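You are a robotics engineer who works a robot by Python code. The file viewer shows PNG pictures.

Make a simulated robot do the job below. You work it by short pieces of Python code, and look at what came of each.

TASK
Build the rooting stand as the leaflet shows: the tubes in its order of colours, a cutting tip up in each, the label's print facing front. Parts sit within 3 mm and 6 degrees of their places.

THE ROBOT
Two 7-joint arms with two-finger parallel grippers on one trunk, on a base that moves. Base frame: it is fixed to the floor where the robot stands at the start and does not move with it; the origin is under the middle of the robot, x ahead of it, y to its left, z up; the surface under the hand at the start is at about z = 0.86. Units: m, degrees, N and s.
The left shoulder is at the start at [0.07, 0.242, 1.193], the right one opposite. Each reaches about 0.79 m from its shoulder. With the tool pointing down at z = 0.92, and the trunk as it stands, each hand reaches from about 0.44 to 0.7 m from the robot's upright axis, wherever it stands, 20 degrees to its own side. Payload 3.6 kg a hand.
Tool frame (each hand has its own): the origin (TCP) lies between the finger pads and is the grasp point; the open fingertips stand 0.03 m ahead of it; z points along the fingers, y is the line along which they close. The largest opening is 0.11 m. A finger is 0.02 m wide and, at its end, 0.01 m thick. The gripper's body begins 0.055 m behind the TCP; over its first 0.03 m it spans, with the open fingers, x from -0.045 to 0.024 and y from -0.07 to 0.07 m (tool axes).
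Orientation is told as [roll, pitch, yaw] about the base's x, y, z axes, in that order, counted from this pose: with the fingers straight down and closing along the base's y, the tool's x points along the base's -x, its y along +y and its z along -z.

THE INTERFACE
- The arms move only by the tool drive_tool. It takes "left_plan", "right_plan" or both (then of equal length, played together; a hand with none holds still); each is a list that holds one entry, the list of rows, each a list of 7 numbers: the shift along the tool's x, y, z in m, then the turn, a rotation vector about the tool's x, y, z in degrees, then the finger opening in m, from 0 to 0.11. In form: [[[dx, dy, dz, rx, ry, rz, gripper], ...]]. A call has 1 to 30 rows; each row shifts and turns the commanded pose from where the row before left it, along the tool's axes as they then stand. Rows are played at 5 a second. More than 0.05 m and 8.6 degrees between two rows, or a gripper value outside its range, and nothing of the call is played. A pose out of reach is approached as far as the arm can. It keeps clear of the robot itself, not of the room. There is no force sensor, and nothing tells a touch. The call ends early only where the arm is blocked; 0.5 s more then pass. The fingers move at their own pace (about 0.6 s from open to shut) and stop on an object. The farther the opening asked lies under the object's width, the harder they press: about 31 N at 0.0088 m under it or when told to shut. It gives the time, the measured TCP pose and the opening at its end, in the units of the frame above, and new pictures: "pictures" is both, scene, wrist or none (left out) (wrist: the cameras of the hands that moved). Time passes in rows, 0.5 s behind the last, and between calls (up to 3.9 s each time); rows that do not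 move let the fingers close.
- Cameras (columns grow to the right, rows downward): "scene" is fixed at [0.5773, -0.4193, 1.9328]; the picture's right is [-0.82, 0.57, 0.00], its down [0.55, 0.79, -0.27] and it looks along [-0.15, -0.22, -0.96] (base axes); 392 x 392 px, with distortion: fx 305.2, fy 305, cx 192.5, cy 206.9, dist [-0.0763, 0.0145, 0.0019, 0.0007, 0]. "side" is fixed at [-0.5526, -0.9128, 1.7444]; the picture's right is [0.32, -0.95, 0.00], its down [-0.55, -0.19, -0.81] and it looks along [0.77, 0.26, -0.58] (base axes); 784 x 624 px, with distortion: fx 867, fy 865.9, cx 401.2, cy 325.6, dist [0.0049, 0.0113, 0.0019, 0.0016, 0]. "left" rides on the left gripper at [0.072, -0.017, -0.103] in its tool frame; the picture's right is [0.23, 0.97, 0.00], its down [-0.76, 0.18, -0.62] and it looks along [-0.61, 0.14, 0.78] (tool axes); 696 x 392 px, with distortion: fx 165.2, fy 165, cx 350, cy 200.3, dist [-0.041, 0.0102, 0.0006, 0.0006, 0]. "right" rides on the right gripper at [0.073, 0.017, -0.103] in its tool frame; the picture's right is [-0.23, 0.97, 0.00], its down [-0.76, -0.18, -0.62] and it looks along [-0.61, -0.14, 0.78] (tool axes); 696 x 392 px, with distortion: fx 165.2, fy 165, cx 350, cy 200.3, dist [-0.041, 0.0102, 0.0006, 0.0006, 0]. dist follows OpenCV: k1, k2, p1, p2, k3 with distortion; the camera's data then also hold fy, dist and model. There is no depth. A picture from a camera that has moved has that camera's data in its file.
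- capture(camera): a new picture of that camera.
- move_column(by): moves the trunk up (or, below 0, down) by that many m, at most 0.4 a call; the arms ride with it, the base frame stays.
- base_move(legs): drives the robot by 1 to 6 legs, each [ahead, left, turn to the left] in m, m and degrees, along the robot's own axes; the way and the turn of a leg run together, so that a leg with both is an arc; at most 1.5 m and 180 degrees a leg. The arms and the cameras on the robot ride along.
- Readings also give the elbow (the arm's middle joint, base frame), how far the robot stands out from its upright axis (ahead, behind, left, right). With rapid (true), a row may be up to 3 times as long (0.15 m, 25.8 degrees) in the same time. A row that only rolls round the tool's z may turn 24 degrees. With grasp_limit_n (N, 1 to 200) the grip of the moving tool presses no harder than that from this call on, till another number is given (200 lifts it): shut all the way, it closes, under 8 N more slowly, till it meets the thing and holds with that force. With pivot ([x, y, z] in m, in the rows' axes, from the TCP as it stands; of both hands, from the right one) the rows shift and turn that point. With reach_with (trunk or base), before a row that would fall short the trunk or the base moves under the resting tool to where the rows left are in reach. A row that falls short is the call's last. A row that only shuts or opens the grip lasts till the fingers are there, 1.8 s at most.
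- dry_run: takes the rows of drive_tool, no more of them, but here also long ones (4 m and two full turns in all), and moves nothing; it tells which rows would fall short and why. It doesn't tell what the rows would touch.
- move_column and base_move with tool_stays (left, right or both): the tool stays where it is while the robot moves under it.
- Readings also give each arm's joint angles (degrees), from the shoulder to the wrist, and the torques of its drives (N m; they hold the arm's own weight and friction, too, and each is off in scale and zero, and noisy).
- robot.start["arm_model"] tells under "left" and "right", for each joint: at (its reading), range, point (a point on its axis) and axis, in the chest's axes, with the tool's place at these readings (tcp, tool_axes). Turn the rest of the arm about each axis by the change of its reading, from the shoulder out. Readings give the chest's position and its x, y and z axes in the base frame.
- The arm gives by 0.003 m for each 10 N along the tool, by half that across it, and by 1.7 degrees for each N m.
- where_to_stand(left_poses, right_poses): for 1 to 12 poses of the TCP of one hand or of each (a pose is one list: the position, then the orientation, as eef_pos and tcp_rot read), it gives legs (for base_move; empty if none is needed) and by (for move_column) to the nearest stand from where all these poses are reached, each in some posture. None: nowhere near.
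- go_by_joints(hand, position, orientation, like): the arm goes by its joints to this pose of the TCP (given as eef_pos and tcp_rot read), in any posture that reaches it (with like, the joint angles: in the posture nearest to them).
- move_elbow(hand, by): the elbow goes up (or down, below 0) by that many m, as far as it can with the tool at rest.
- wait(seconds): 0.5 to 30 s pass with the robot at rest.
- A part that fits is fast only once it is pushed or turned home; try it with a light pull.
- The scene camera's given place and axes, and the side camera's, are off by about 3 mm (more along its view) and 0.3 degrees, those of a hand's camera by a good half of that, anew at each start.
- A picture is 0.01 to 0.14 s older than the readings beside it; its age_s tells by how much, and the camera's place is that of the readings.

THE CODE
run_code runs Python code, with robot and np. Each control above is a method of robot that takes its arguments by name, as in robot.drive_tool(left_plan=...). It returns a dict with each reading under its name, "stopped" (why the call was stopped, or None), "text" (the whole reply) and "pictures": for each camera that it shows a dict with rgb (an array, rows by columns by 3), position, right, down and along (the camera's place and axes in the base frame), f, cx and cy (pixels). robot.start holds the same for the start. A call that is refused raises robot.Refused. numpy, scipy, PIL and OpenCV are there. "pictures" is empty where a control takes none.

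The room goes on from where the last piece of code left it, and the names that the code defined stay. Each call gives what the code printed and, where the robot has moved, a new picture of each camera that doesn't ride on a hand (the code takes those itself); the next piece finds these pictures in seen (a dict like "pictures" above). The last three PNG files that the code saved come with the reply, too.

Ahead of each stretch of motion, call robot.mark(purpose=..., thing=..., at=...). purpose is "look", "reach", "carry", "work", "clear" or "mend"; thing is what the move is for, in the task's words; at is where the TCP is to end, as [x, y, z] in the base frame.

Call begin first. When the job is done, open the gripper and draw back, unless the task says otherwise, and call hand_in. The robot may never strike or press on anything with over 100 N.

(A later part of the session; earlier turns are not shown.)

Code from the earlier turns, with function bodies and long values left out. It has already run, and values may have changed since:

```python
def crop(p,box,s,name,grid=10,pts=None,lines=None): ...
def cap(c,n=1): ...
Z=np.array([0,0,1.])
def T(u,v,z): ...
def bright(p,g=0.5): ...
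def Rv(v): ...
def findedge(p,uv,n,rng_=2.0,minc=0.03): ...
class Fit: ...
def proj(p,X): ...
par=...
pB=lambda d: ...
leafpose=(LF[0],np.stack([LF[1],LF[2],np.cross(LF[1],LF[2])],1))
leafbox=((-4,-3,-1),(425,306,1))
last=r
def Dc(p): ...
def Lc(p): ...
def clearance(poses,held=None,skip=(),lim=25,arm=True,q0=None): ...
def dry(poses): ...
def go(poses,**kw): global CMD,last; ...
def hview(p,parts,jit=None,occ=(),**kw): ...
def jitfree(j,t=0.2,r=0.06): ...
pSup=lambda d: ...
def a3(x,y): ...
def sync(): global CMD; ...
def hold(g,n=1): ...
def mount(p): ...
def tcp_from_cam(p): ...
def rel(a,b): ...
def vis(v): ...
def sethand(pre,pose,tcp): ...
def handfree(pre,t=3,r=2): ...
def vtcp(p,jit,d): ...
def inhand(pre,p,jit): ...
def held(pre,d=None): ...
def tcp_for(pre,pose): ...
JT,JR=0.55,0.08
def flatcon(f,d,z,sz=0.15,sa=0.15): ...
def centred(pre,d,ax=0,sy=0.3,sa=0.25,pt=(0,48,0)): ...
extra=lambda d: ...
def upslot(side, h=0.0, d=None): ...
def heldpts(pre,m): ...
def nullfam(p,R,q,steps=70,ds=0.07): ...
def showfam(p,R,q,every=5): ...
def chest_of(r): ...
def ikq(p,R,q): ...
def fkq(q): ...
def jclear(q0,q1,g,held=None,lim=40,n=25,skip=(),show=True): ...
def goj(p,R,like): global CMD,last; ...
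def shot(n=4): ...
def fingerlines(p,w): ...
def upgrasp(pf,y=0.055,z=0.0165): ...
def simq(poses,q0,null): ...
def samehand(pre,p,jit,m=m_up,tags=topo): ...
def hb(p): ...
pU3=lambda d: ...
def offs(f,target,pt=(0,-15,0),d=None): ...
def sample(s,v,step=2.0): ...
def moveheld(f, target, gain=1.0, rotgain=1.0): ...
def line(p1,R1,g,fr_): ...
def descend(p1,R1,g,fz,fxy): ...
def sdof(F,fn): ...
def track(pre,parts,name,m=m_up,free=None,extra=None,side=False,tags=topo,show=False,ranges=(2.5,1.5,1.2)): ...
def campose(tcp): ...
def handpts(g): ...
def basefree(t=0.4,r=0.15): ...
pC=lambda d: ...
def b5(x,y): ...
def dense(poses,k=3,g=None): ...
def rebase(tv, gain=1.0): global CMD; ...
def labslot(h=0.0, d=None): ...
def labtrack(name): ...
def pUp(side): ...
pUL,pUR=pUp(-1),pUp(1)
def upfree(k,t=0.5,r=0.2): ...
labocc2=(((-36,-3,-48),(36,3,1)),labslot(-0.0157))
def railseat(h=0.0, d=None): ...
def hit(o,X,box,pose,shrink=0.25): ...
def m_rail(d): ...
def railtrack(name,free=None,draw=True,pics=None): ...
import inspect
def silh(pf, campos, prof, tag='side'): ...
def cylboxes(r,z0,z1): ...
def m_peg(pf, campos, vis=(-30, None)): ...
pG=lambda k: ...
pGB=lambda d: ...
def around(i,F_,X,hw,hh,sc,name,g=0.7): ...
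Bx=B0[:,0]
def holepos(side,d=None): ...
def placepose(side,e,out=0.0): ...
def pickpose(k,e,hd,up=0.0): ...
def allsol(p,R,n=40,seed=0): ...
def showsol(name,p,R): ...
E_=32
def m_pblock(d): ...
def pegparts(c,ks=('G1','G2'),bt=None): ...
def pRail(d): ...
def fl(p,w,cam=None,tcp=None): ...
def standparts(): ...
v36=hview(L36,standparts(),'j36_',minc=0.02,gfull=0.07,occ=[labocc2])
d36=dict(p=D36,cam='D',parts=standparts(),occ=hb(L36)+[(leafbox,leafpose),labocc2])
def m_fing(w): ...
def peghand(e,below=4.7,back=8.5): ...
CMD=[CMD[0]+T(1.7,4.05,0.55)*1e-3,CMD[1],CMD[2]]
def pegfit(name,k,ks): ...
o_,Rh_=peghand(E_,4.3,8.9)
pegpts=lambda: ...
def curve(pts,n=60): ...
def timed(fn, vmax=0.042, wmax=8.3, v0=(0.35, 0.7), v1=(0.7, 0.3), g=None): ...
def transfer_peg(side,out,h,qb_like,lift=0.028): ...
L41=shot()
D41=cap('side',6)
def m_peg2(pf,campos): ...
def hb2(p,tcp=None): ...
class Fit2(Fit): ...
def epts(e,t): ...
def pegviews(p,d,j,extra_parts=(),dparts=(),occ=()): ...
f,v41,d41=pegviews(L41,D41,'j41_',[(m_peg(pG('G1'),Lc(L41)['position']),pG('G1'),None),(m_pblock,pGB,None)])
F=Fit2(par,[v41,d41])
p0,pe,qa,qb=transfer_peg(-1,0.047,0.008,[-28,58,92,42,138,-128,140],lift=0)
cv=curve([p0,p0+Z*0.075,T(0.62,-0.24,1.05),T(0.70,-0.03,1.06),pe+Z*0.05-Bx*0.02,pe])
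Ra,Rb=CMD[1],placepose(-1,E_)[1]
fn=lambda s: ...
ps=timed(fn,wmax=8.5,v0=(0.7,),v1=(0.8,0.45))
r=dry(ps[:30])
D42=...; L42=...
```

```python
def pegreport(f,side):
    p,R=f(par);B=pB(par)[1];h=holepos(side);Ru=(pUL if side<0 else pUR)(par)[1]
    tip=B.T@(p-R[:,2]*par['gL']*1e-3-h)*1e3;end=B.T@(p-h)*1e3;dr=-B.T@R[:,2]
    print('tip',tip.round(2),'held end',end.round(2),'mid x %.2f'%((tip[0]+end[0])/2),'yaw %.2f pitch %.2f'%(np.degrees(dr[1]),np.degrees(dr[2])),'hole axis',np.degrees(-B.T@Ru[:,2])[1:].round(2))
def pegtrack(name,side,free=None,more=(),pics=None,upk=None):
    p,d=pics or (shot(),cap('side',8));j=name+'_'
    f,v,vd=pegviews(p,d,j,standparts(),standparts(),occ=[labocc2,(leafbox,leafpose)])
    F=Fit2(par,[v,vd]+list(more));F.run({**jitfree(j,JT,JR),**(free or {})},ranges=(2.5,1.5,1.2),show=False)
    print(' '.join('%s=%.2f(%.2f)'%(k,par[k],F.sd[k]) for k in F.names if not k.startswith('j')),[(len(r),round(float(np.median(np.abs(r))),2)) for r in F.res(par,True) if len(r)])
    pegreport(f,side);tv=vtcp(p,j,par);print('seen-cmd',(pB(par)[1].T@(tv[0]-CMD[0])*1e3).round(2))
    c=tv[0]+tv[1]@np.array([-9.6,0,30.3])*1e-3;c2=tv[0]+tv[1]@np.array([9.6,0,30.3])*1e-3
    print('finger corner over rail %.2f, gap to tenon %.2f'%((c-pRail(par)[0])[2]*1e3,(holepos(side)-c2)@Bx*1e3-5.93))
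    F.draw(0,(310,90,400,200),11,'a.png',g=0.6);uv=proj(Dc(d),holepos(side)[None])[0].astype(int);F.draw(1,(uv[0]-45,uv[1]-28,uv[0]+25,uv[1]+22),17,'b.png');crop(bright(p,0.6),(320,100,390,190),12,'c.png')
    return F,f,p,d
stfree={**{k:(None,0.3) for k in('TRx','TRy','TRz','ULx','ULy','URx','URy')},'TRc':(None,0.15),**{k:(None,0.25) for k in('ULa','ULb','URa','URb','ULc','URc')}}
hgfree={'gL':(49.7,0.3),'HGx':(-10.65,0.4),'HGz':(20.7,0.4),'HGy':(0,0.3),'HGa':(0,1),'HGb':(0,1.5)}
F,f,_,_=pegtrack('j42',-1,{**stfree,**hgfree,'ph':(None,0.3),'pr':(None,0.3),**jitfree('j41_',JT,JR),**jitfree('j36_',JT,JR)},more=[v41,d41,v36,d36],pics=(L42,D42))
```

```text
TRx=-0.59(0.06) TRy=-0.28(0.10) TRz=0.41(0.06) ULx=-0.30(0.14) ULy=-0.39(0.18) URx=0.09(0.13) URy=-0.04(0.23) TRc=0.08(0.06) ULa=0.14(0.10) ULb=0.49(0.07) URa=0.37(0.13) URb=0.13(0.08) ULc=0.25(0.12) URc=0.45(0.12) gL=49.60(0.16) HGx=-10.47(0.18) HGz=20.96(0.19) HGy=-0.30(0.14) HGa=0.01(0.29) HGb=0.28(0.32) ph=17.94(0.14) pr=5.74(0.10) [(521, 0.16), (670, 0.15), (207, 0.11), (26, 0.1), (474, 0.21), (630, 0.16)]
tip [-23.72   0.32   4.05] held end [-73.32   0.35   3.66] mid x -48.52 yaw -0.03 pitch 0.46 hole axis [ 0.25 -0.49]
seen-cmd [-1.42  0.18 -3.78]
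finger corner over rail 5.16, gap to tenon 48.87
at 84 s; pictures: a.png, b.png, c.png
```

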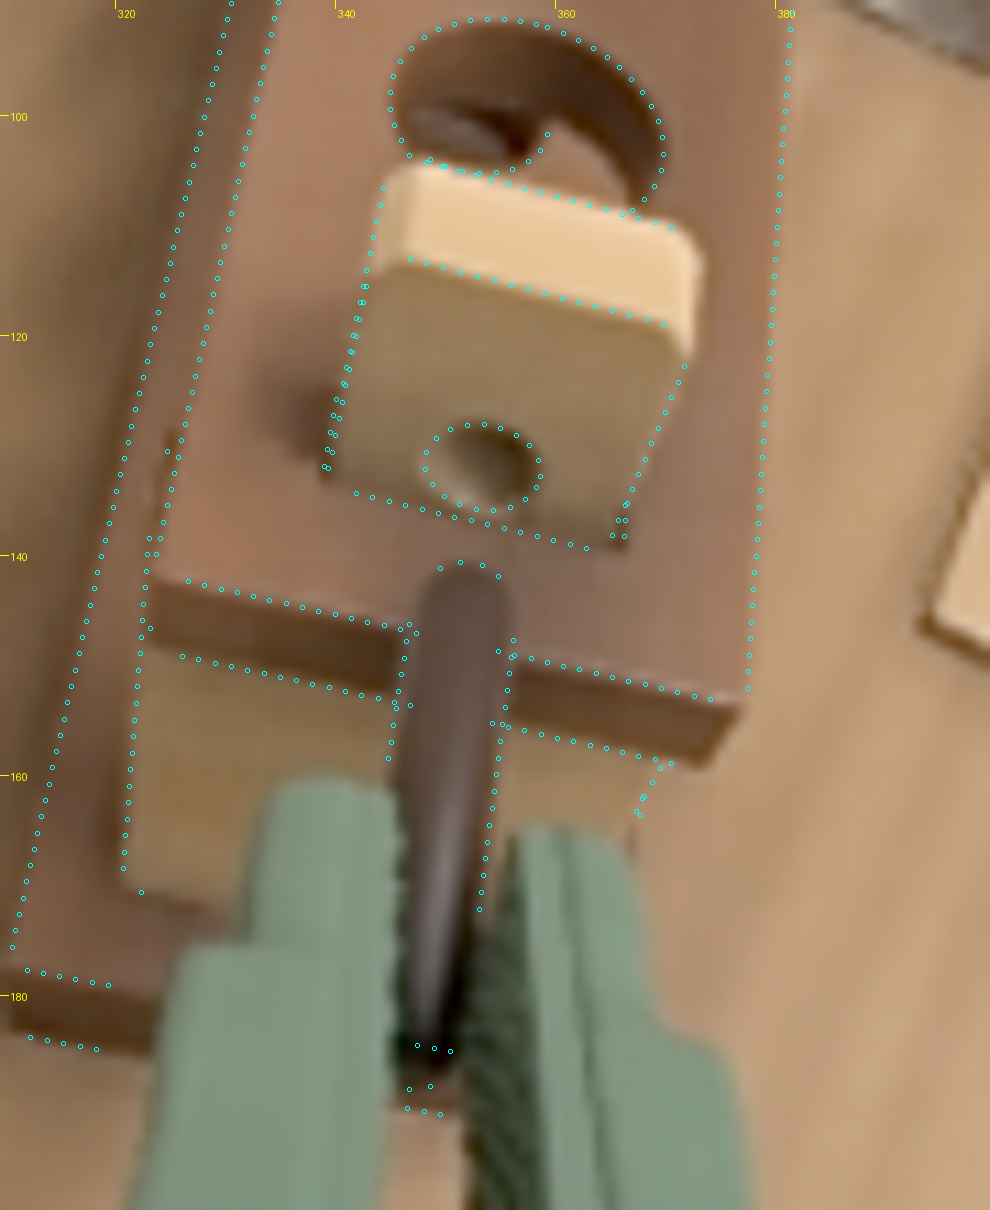

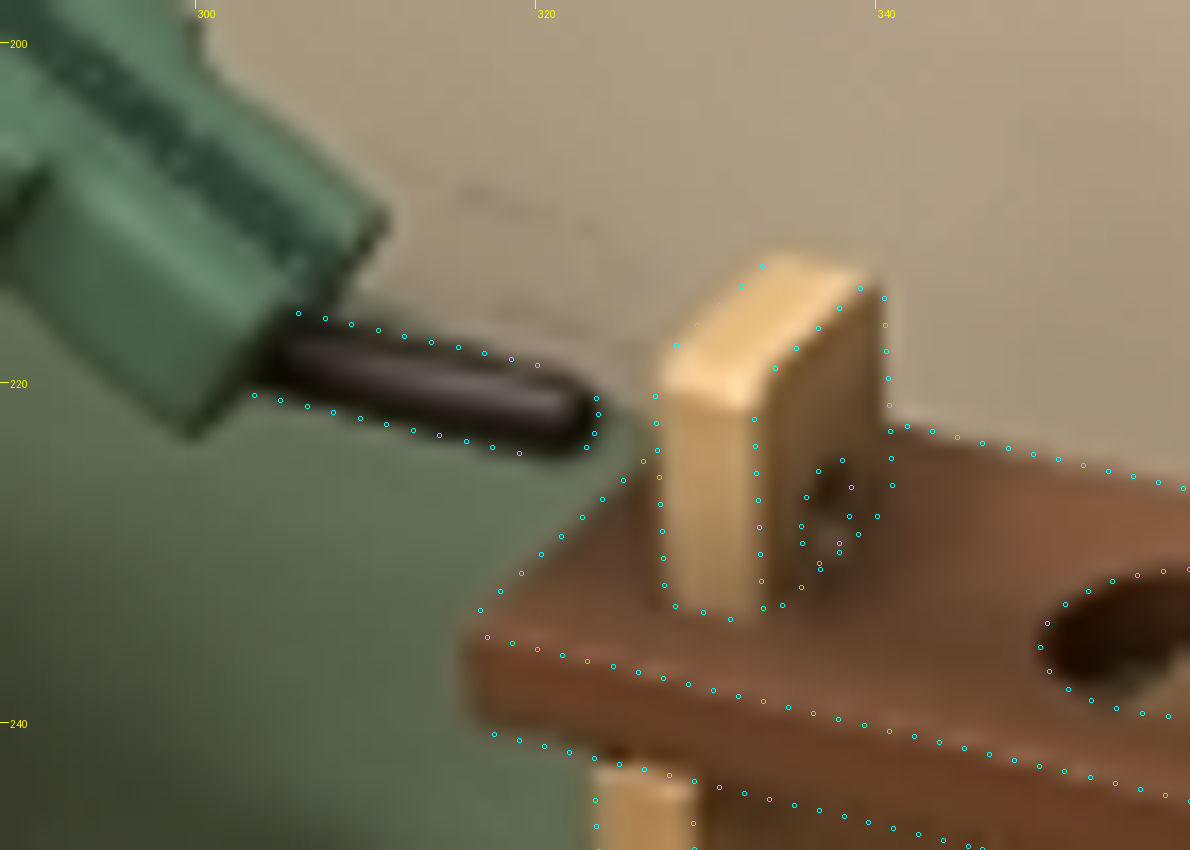

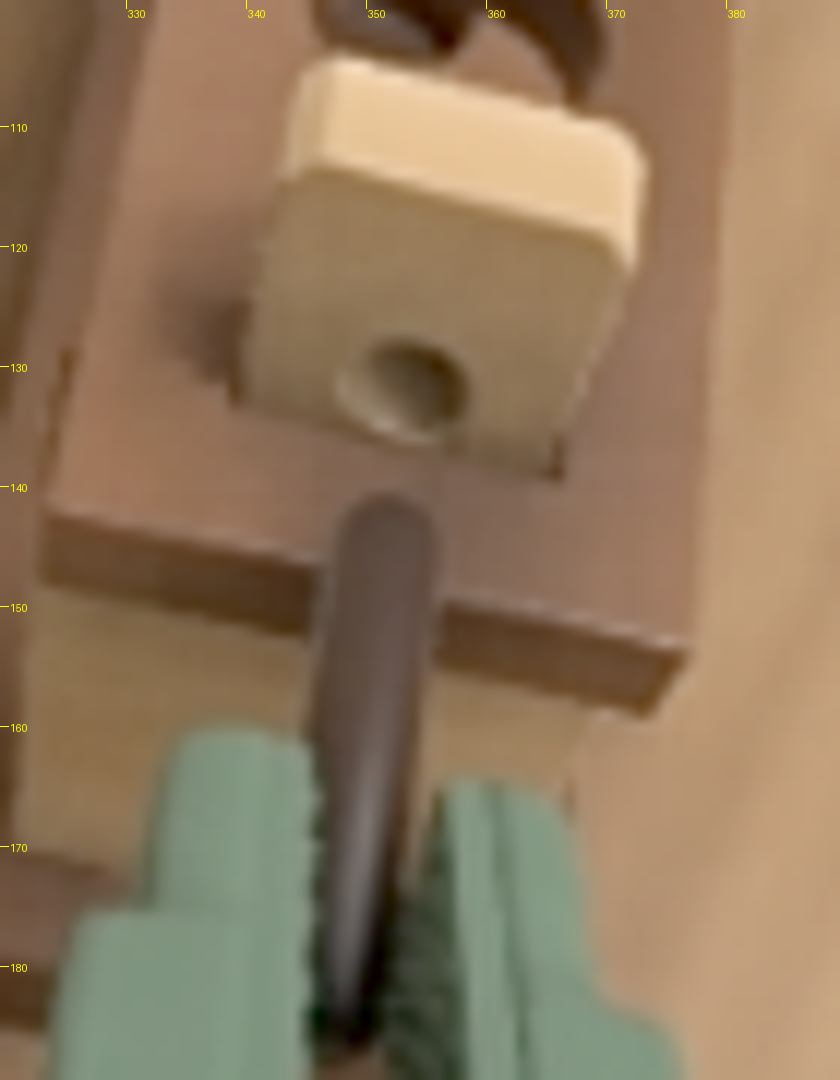

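```python
B0=pB(par)[1];Bx=B0[:,0];By=B0[:,1]
p1=CMD[0]+B0@np.array([14.0,-0.3,-3.1])*1e-3;R1=Rv(By*np.radians(0.4))@CMD[1]
go(line(p1,R1,0.0,[0.5,0.88,1.0]))
F,f,L43,D43=pegtrack('j43',-1)
```

```text
t=85.3 stopped: None | tcpT [ 785.8   15.5 1002.4] err [ 0.9  1.7 -2. ] [-0.07 -0.13  0.08] w 0.0086 q [-35.7, 57.8, 85.4, 45.3, 145.5, -117.2, 134.2] tq [-2.02, 20.54, 5.84, 4.01, 0.97, 0.56, 0.01] el [0.47 0.06 1.09] chest z 1.1937
 [(514, 0.16), (666, 0.15)]
tip [-9.19 -0.33  0.63] held end [-58.79  -0.24   0.72] mid x -33.99 yaw -0.11 pitch -0.10 hole axis [ 0.25 -0.49]
seen-cmd [-0.69 -0.21 -3.51]
finger corner over rail 2.14, gap to tenon 34.22
at 85 s; pictures: scene, side, a.png, b.png, c.png
```

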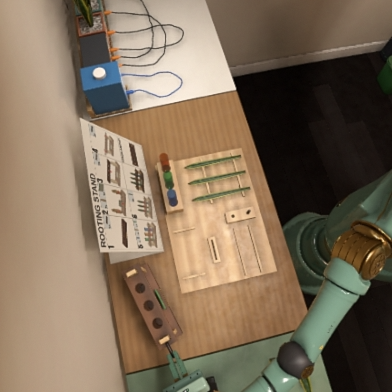

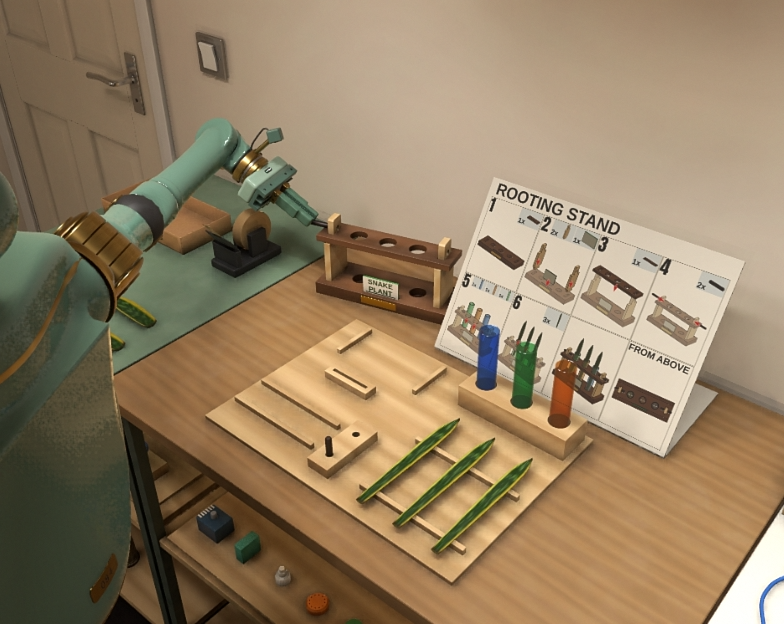

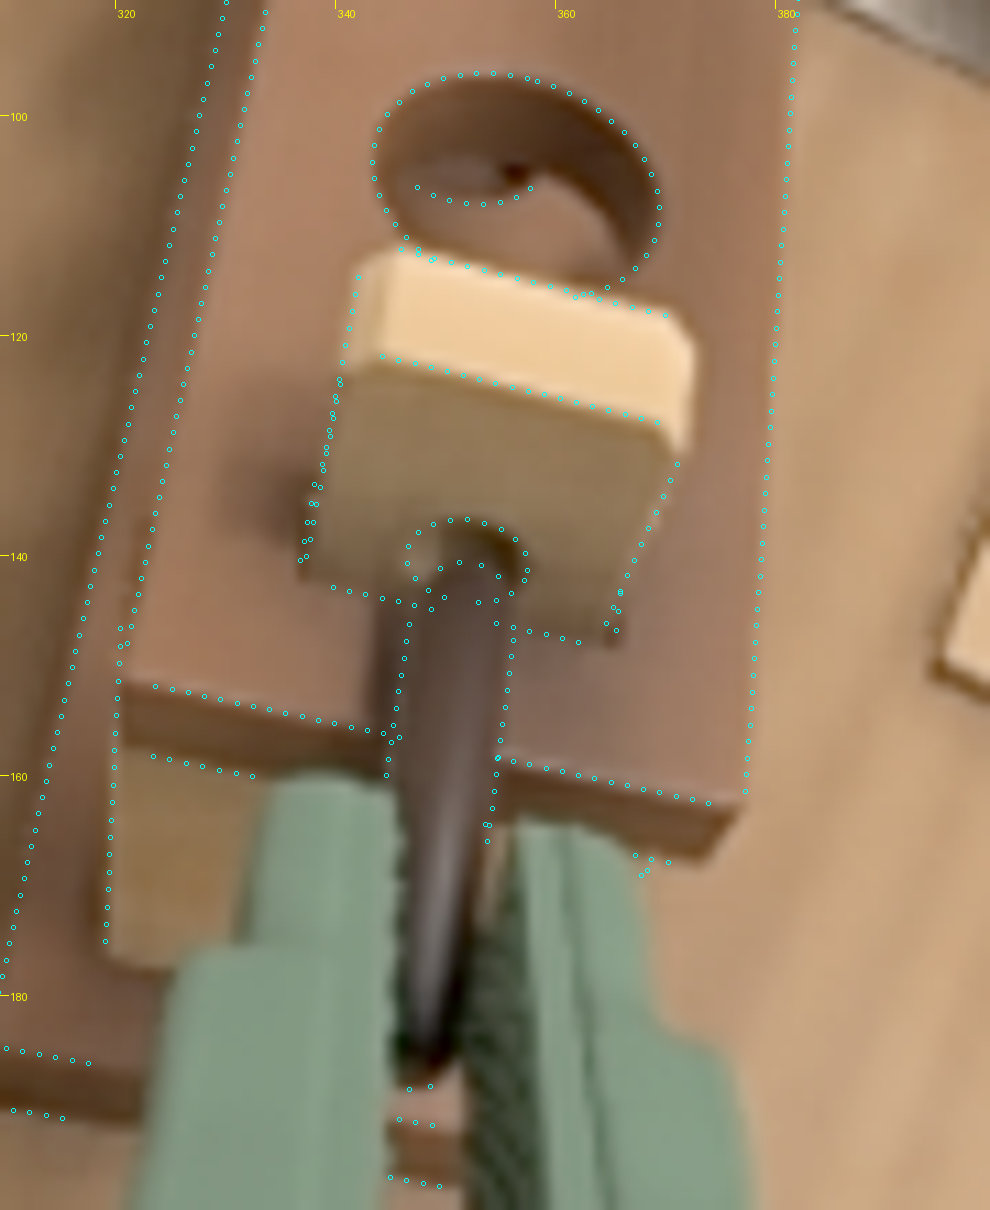

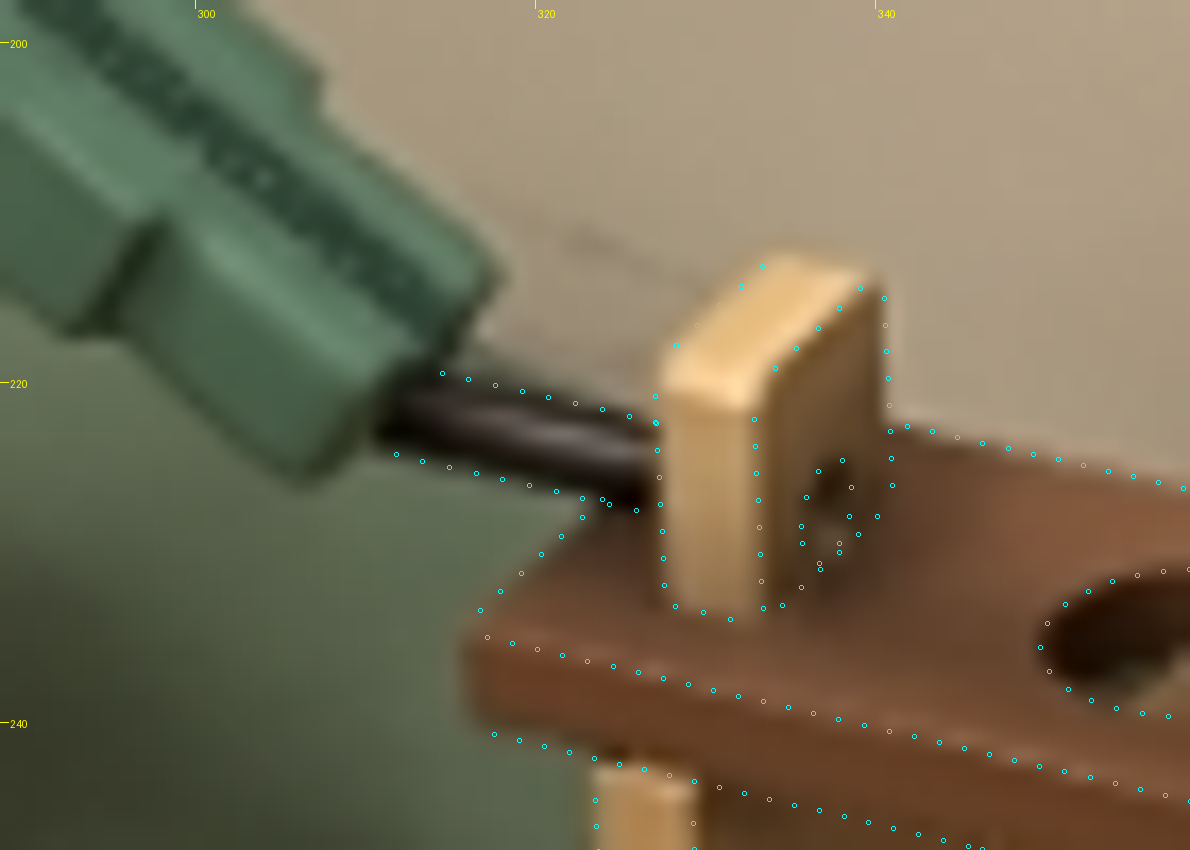

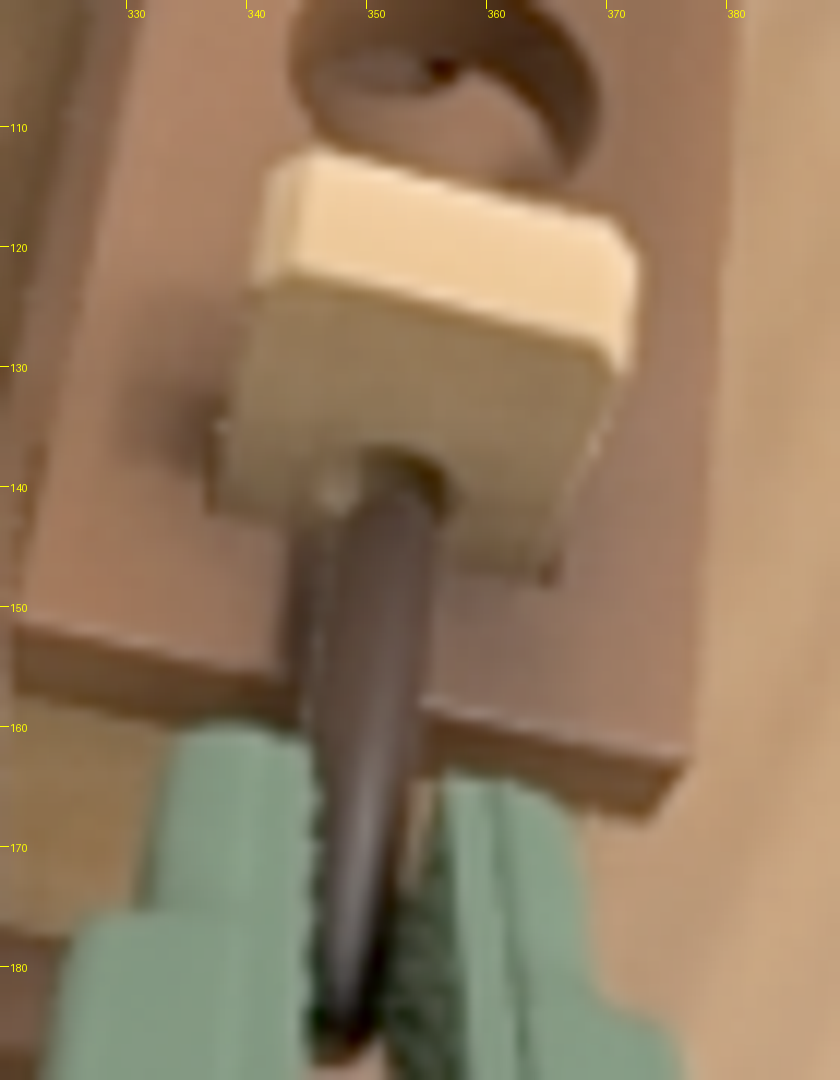

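```python
robot.mark(purpose='work',thing='peg',at=[float(x) for x in CMD[0]+Bx*0.033])
p1=CMD[0]+B0@np.array([22.0,0.3,-0.3])*1e-3
go(descend(p1,CMD[1],0.0,[0.6,1,1,1,1],[0.16,0.38,0.64,0.88,1.0]))
stfree2={**{k:(None,1.0) for k in('TRx','TRy','ULb','URb')},**{k:(None,0.4) for k in('TRz','ULx','ULy','ULa','URa','Bu','Bv')},'TRc':(None,0.3),'Bh':(None,0.15)}
F,f,L44,D44=pegtrack('j44',-1,{**stfree2,'HGb':(None,1.0)})
```

```text
t=86.6 stopped: None | tcpT [ 791.7   -6.4 1001.7] err [ 0.5  0.9 -2.4] [ 0.01 -0.05 -0.01] w 0.0086 q [-33.9, 57.3, 82.6, 49.4, 143.6, -113.4, 135.3] tq [-1.6, 21.67, 6.53, 4.46, 1.3, 0.87, 0.01] el [0.48 0.06 1.08] chest z 1.1937
TRx=2.83(0.19) TRy=-0.45(0.12) ULb=-1.00(0.13) URb=-0.78(0.10) TRz=0.98(0.12) ULx=0.97(0.22) ULy=0.02(0.22) ULa=0.26(0.13) URa=0.29(0.14) Bu=834.63(0.10) Bv=-157.14(0.12) TRc=-0.00(0.07) Bh=15.94(0.06) HGb=0.78(0.60) [(351, 0.16), (523, 0.2)]
tip [13.97 -0.05  1.14] held end [-35.63   0.14   0.95] mid x -10.83 yaw -0.22 pitch 0.22 hole axis [0.24 1.  ]
seen-cmd [-0.4   0.07 -2.95]
finger corner over rail 1.76, gap to tenon 11.03
at 87 s; pictures: scene, side, a.png, b.png, c.png
```

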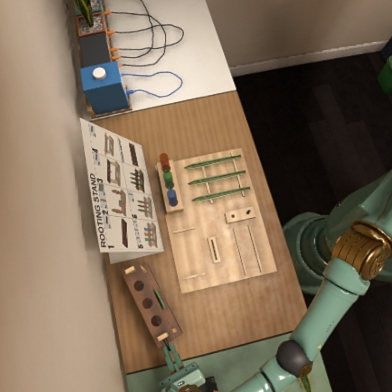

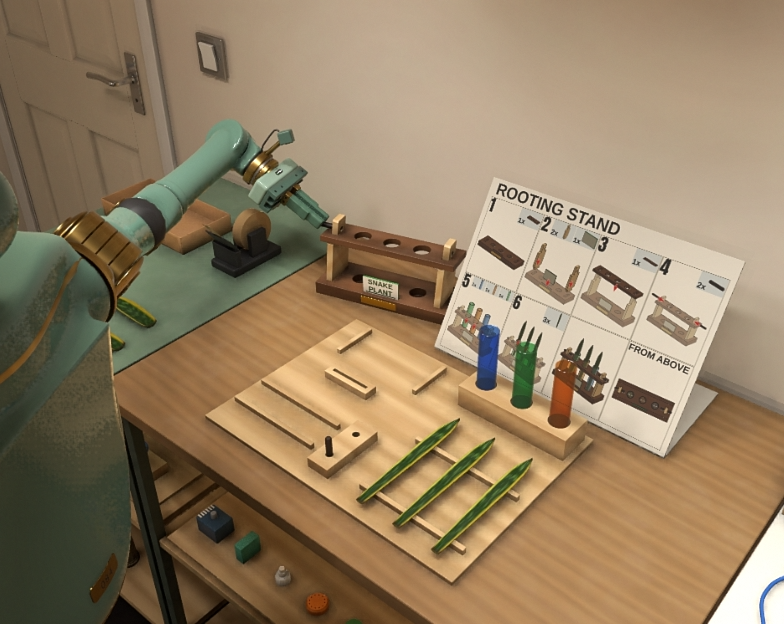

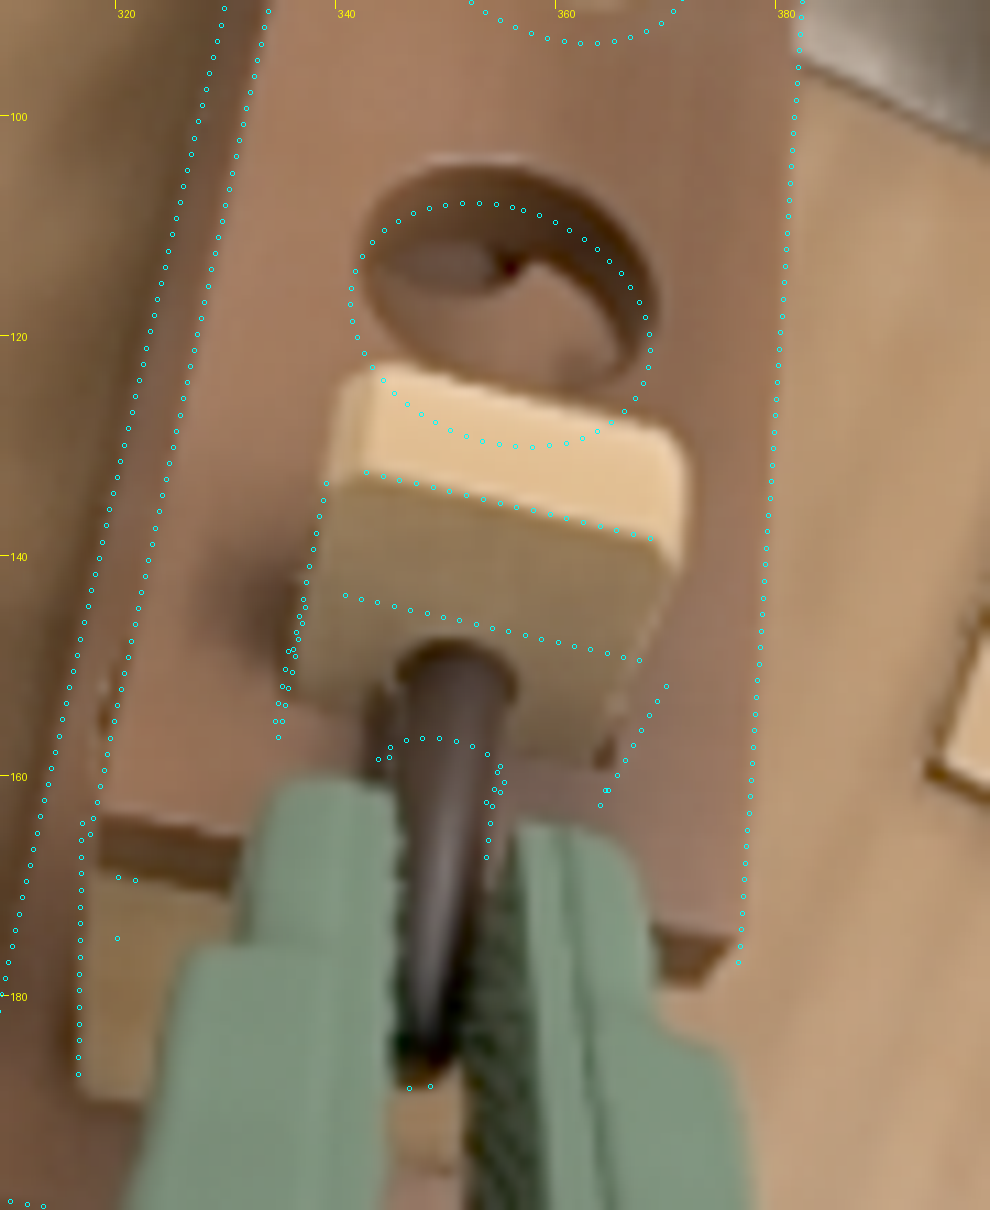

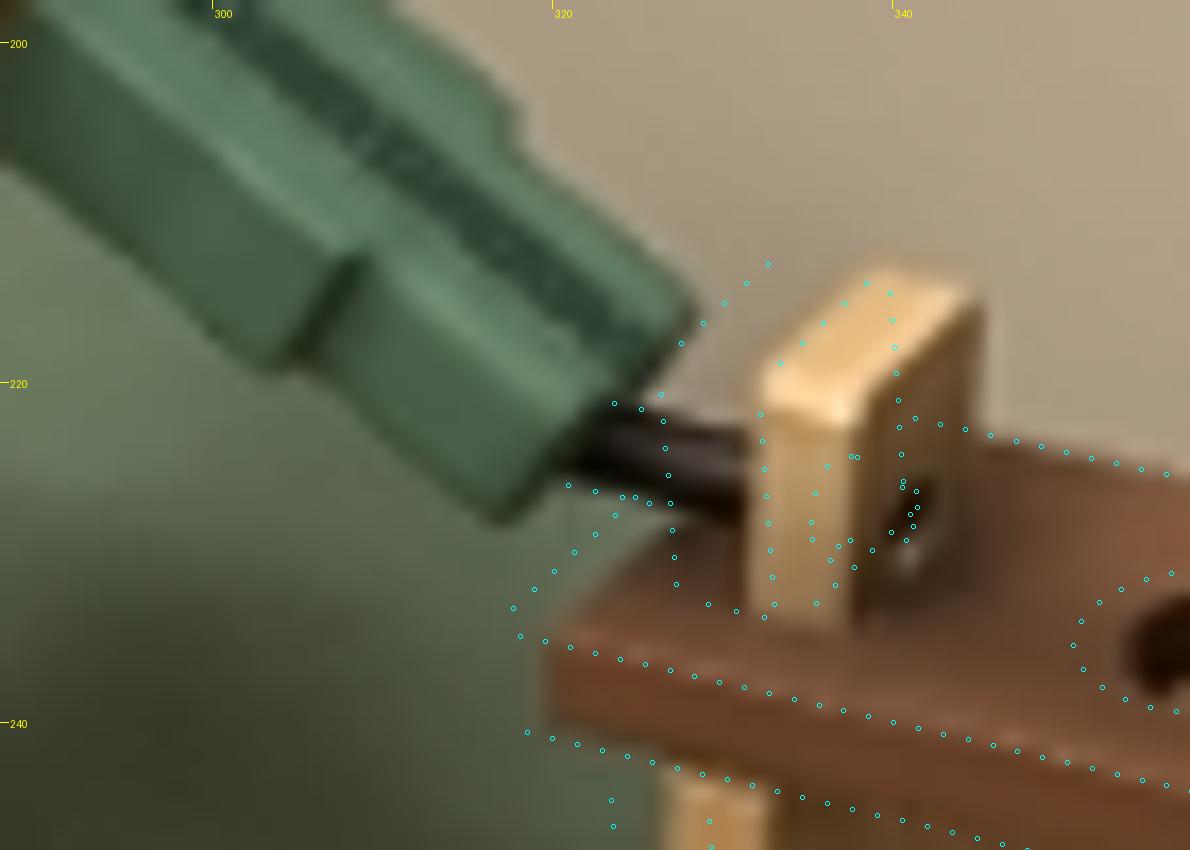

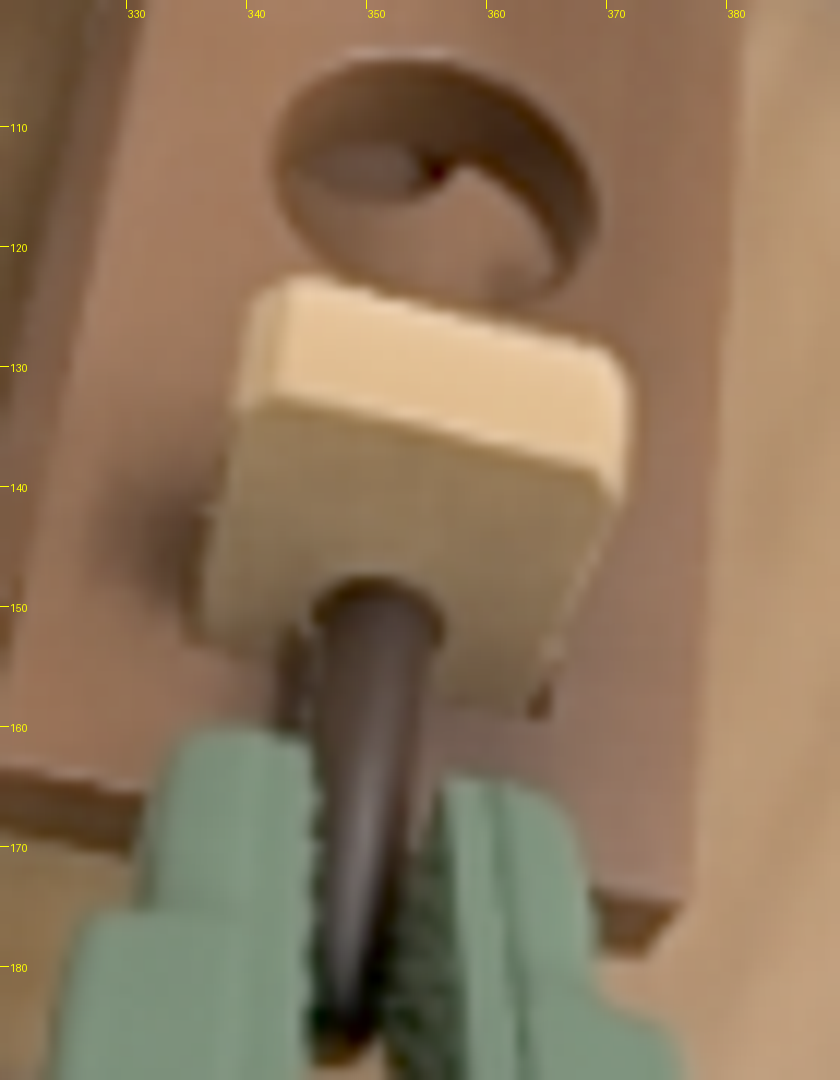

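```python
par.update(ULb=5,URb=4.3,TRx=-3,TRy=-0.3,TRz=0.8,ULx=0,ULy=-0.3,HGb=0.3)
par.update({'j44_%d'%i:0. for i in range(6)})
stfree3={**{k:(None,2.0) for k in('TRx','TRy','ULb','URb')},**{k:(None,0.6) for k in('TRz','ULx','ULy','ULz','URx','ULa','URa','Bu','Bv')},'TRc':(None,0.3),'Bh':(None,0.15)}
F,f,L44,D44=pegtrack('j44',-1,{**stfree3,'HGb':(None,1.5)},pics=(L44,D44))
F.draw(1,(305,195,470,325),8,'c.png')
```

```text
TRx=-2.70(0.10) TRy=-0.25(0.10) ULb=4.90(0.11) URb=4.89(0.10) TRz=0.95(0.09) ULx=0.52(0.22) ULy=0.10(0.25) ULz=0.84(0.14) URx=0.28(0.20) ULa=0.37(0.14) URa=0.20(0.13) Bu=834.46(0.10) Bv=-156.77(0.13) TRc=0.04(0.06) Bh=15.84(0.06) HGb=1.02(0.58) [(512, 0.15), (654, 0.15)]
tip [4.78 0.13 1.02] held end [-44.82   0.25   0.64] mid x -20.02 yaw -0.13 pitch 0.44 hole axis [ 0.26 -4.89]
seen-cmd [-0.4   0.29 -3.02]
finger corner over rail 1.71, gap to tenon 20.22
at 87 s; pictures: a.png, b.png, c.png
```

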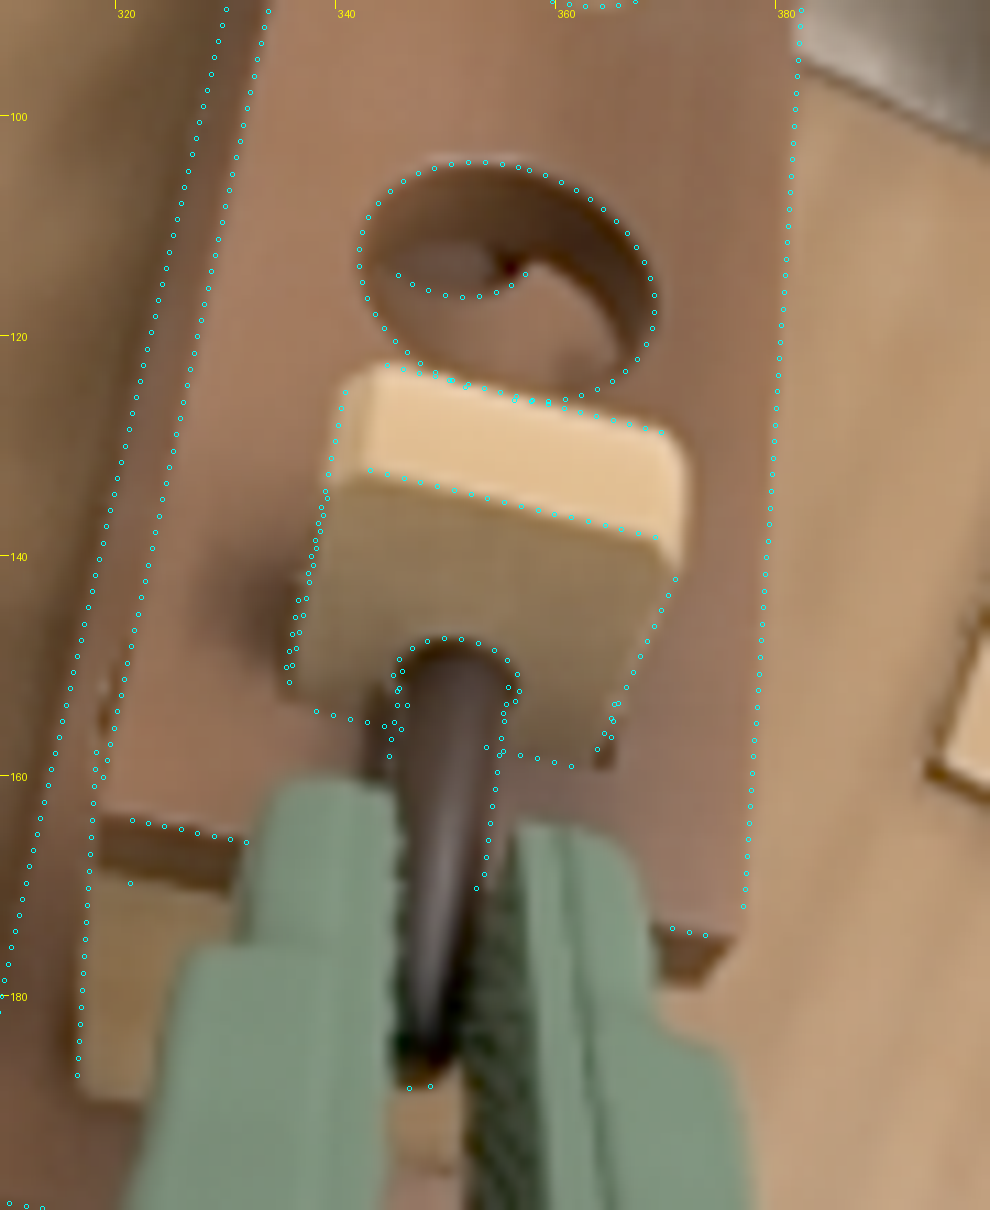

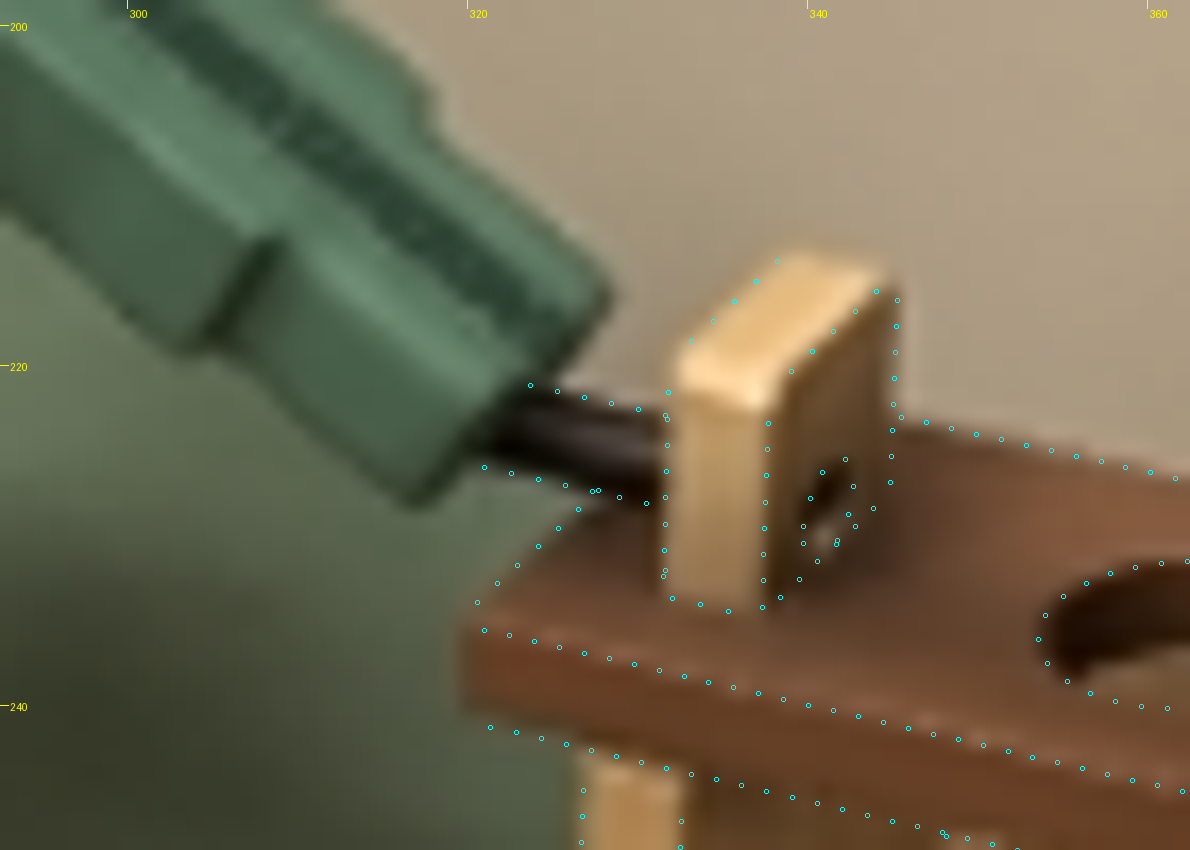

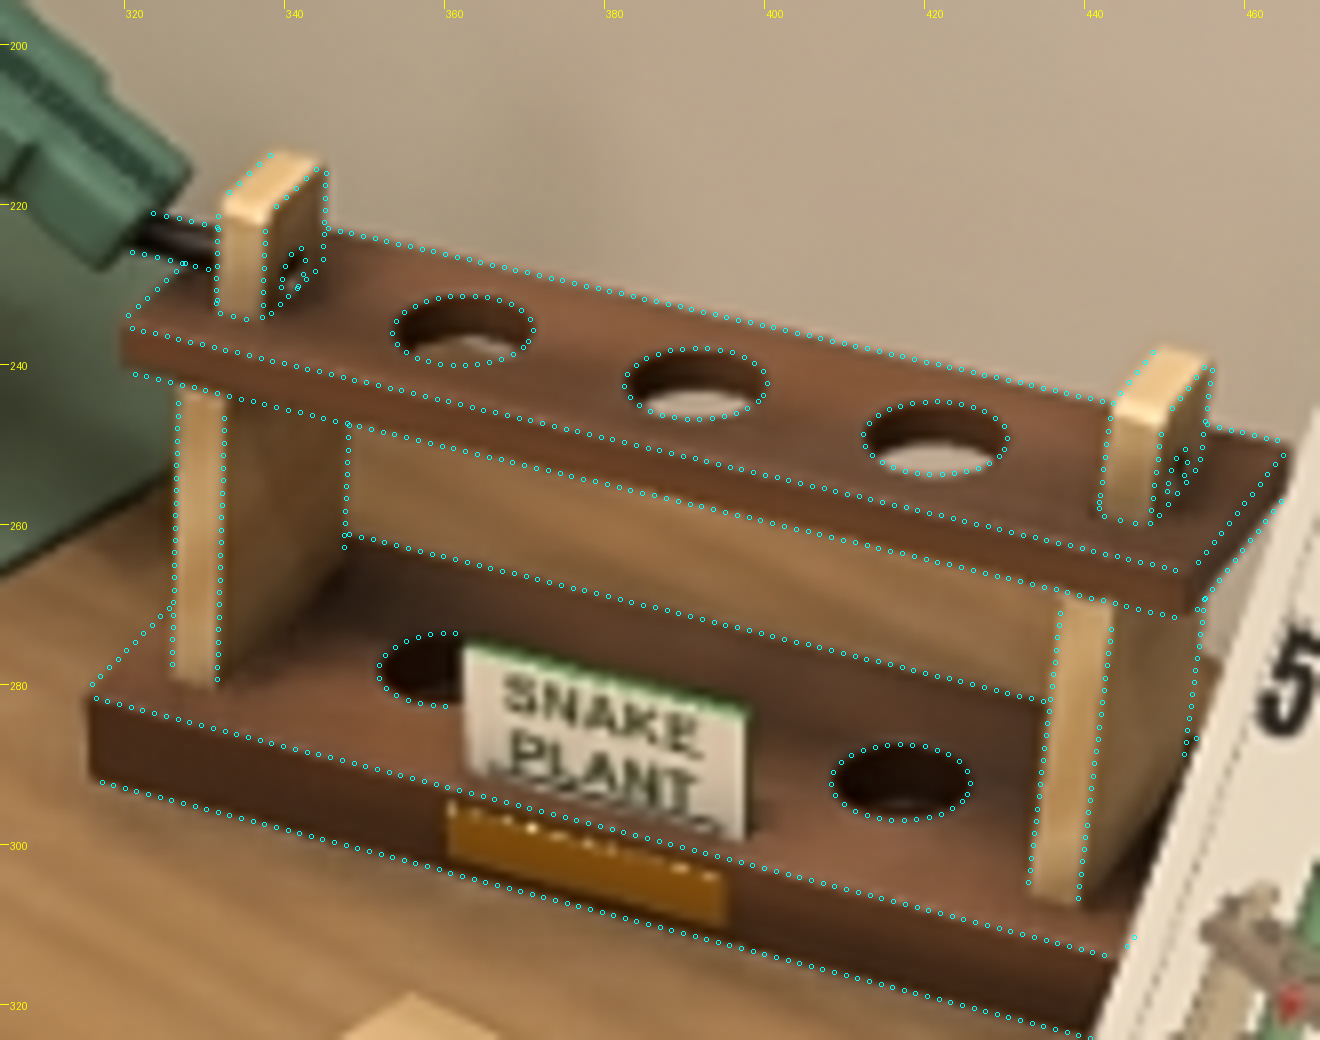

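```python
robot.mark(purpose='work',thing='peg',at=[float(x) for x in CMD[0]+Bx*0.011])
p1=CMD[0]+B0@np.array([-2.0,-0.1,-1.15])*1e-3
go(descend(p1,CMD[1],0.0,[0.7,1],[0.6,1.0]))
L45=shot();D45=cap('side',8)
def leanscan(d,p=None):
    best=[]
    for a in np.arange(-5,6.1,1.0):
        pr=dict(par);pr.update(ULb=a,URb=a,TRx=-0.55*a,TRz=0.35+0.12*abs(a),ULz=0.26+0.11*abs(a),URz=0.3+0.11*abs(a),ULx=0,URx=0)
        v=dict(p=d,cam='D',parts=standparts()[:3],occ=(hb2(p) if p else [])+[labocc2,(leafbox,leafpose)]);F=Fit(pr,[v]);sm=F.sample(v)
        off,g,ok=findedge(d,np.concatenate([o[3] for o in sm]),np.concatenate([o[4] for o in sm]),0.8,0.02);best.append(((np.minimum(g,0.2)*ok).mean(),a,pr))
    b=max(best,key=lambda x:x[0]);par.update({k:b[2][k] for k in('ULb','URb','TRx','TRz','ULz','URz','ULx','URx')});print('lean',b[1])
leanscan(D45,L45)
F,f,L45,D45=pegtrack('j45',-1,{**stfree3,'HGb':(None,1.0)},pics=(L45,D45))
```

```text
t=87.2 stopped: None | tcpT [ 790.5   -5.1 1000.5] err [-0.1  0.3 -2.4] [-0.07 -0.13  0.08] w 0.0086 q [-34.0, 56.9, 82.8, 49.8, 143.7, -113.3, 135.3] tq [-2.36, 19.68, 6.33, 4.21, 1.01, 0.41, -0.01] el [0.47 0.06 1.08] chest z 1.1937
lean 4.0
TRx=-1.95(0.10) TRy=-0.14(0.10) ULb=3.71(0.10) URb=3.67(0.10) TRz=1.03(0.08) ULx=0.34(0.21) ULy=-0.23(0.25) ULz=0.69(0.14) URx=0.26(0.19) ULa=0.64(0.14) URa=0.35(0.12) Bu=834.43(0.10) Bv=-156.92(0.13) TRc=-0.02(0.06) Bh=15.84(0.06) HGb=0.97(0.54) [(523, 0.15), (653, 0.14)]
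tip [ 5.48 -0.15  0.82] held end [-44.12  -0.08   0.25] mid x -19.32 yaw -0.08 pitch 0.66 hole axis [ 0.27 -3.7 ]
seen-cmd [ 0.13 -0.82 -2.31]
finger corner over rail 1.28, gap to tenon 19.57
at 87 s; pictures: scene, side, a.png, b.png, c.png
```

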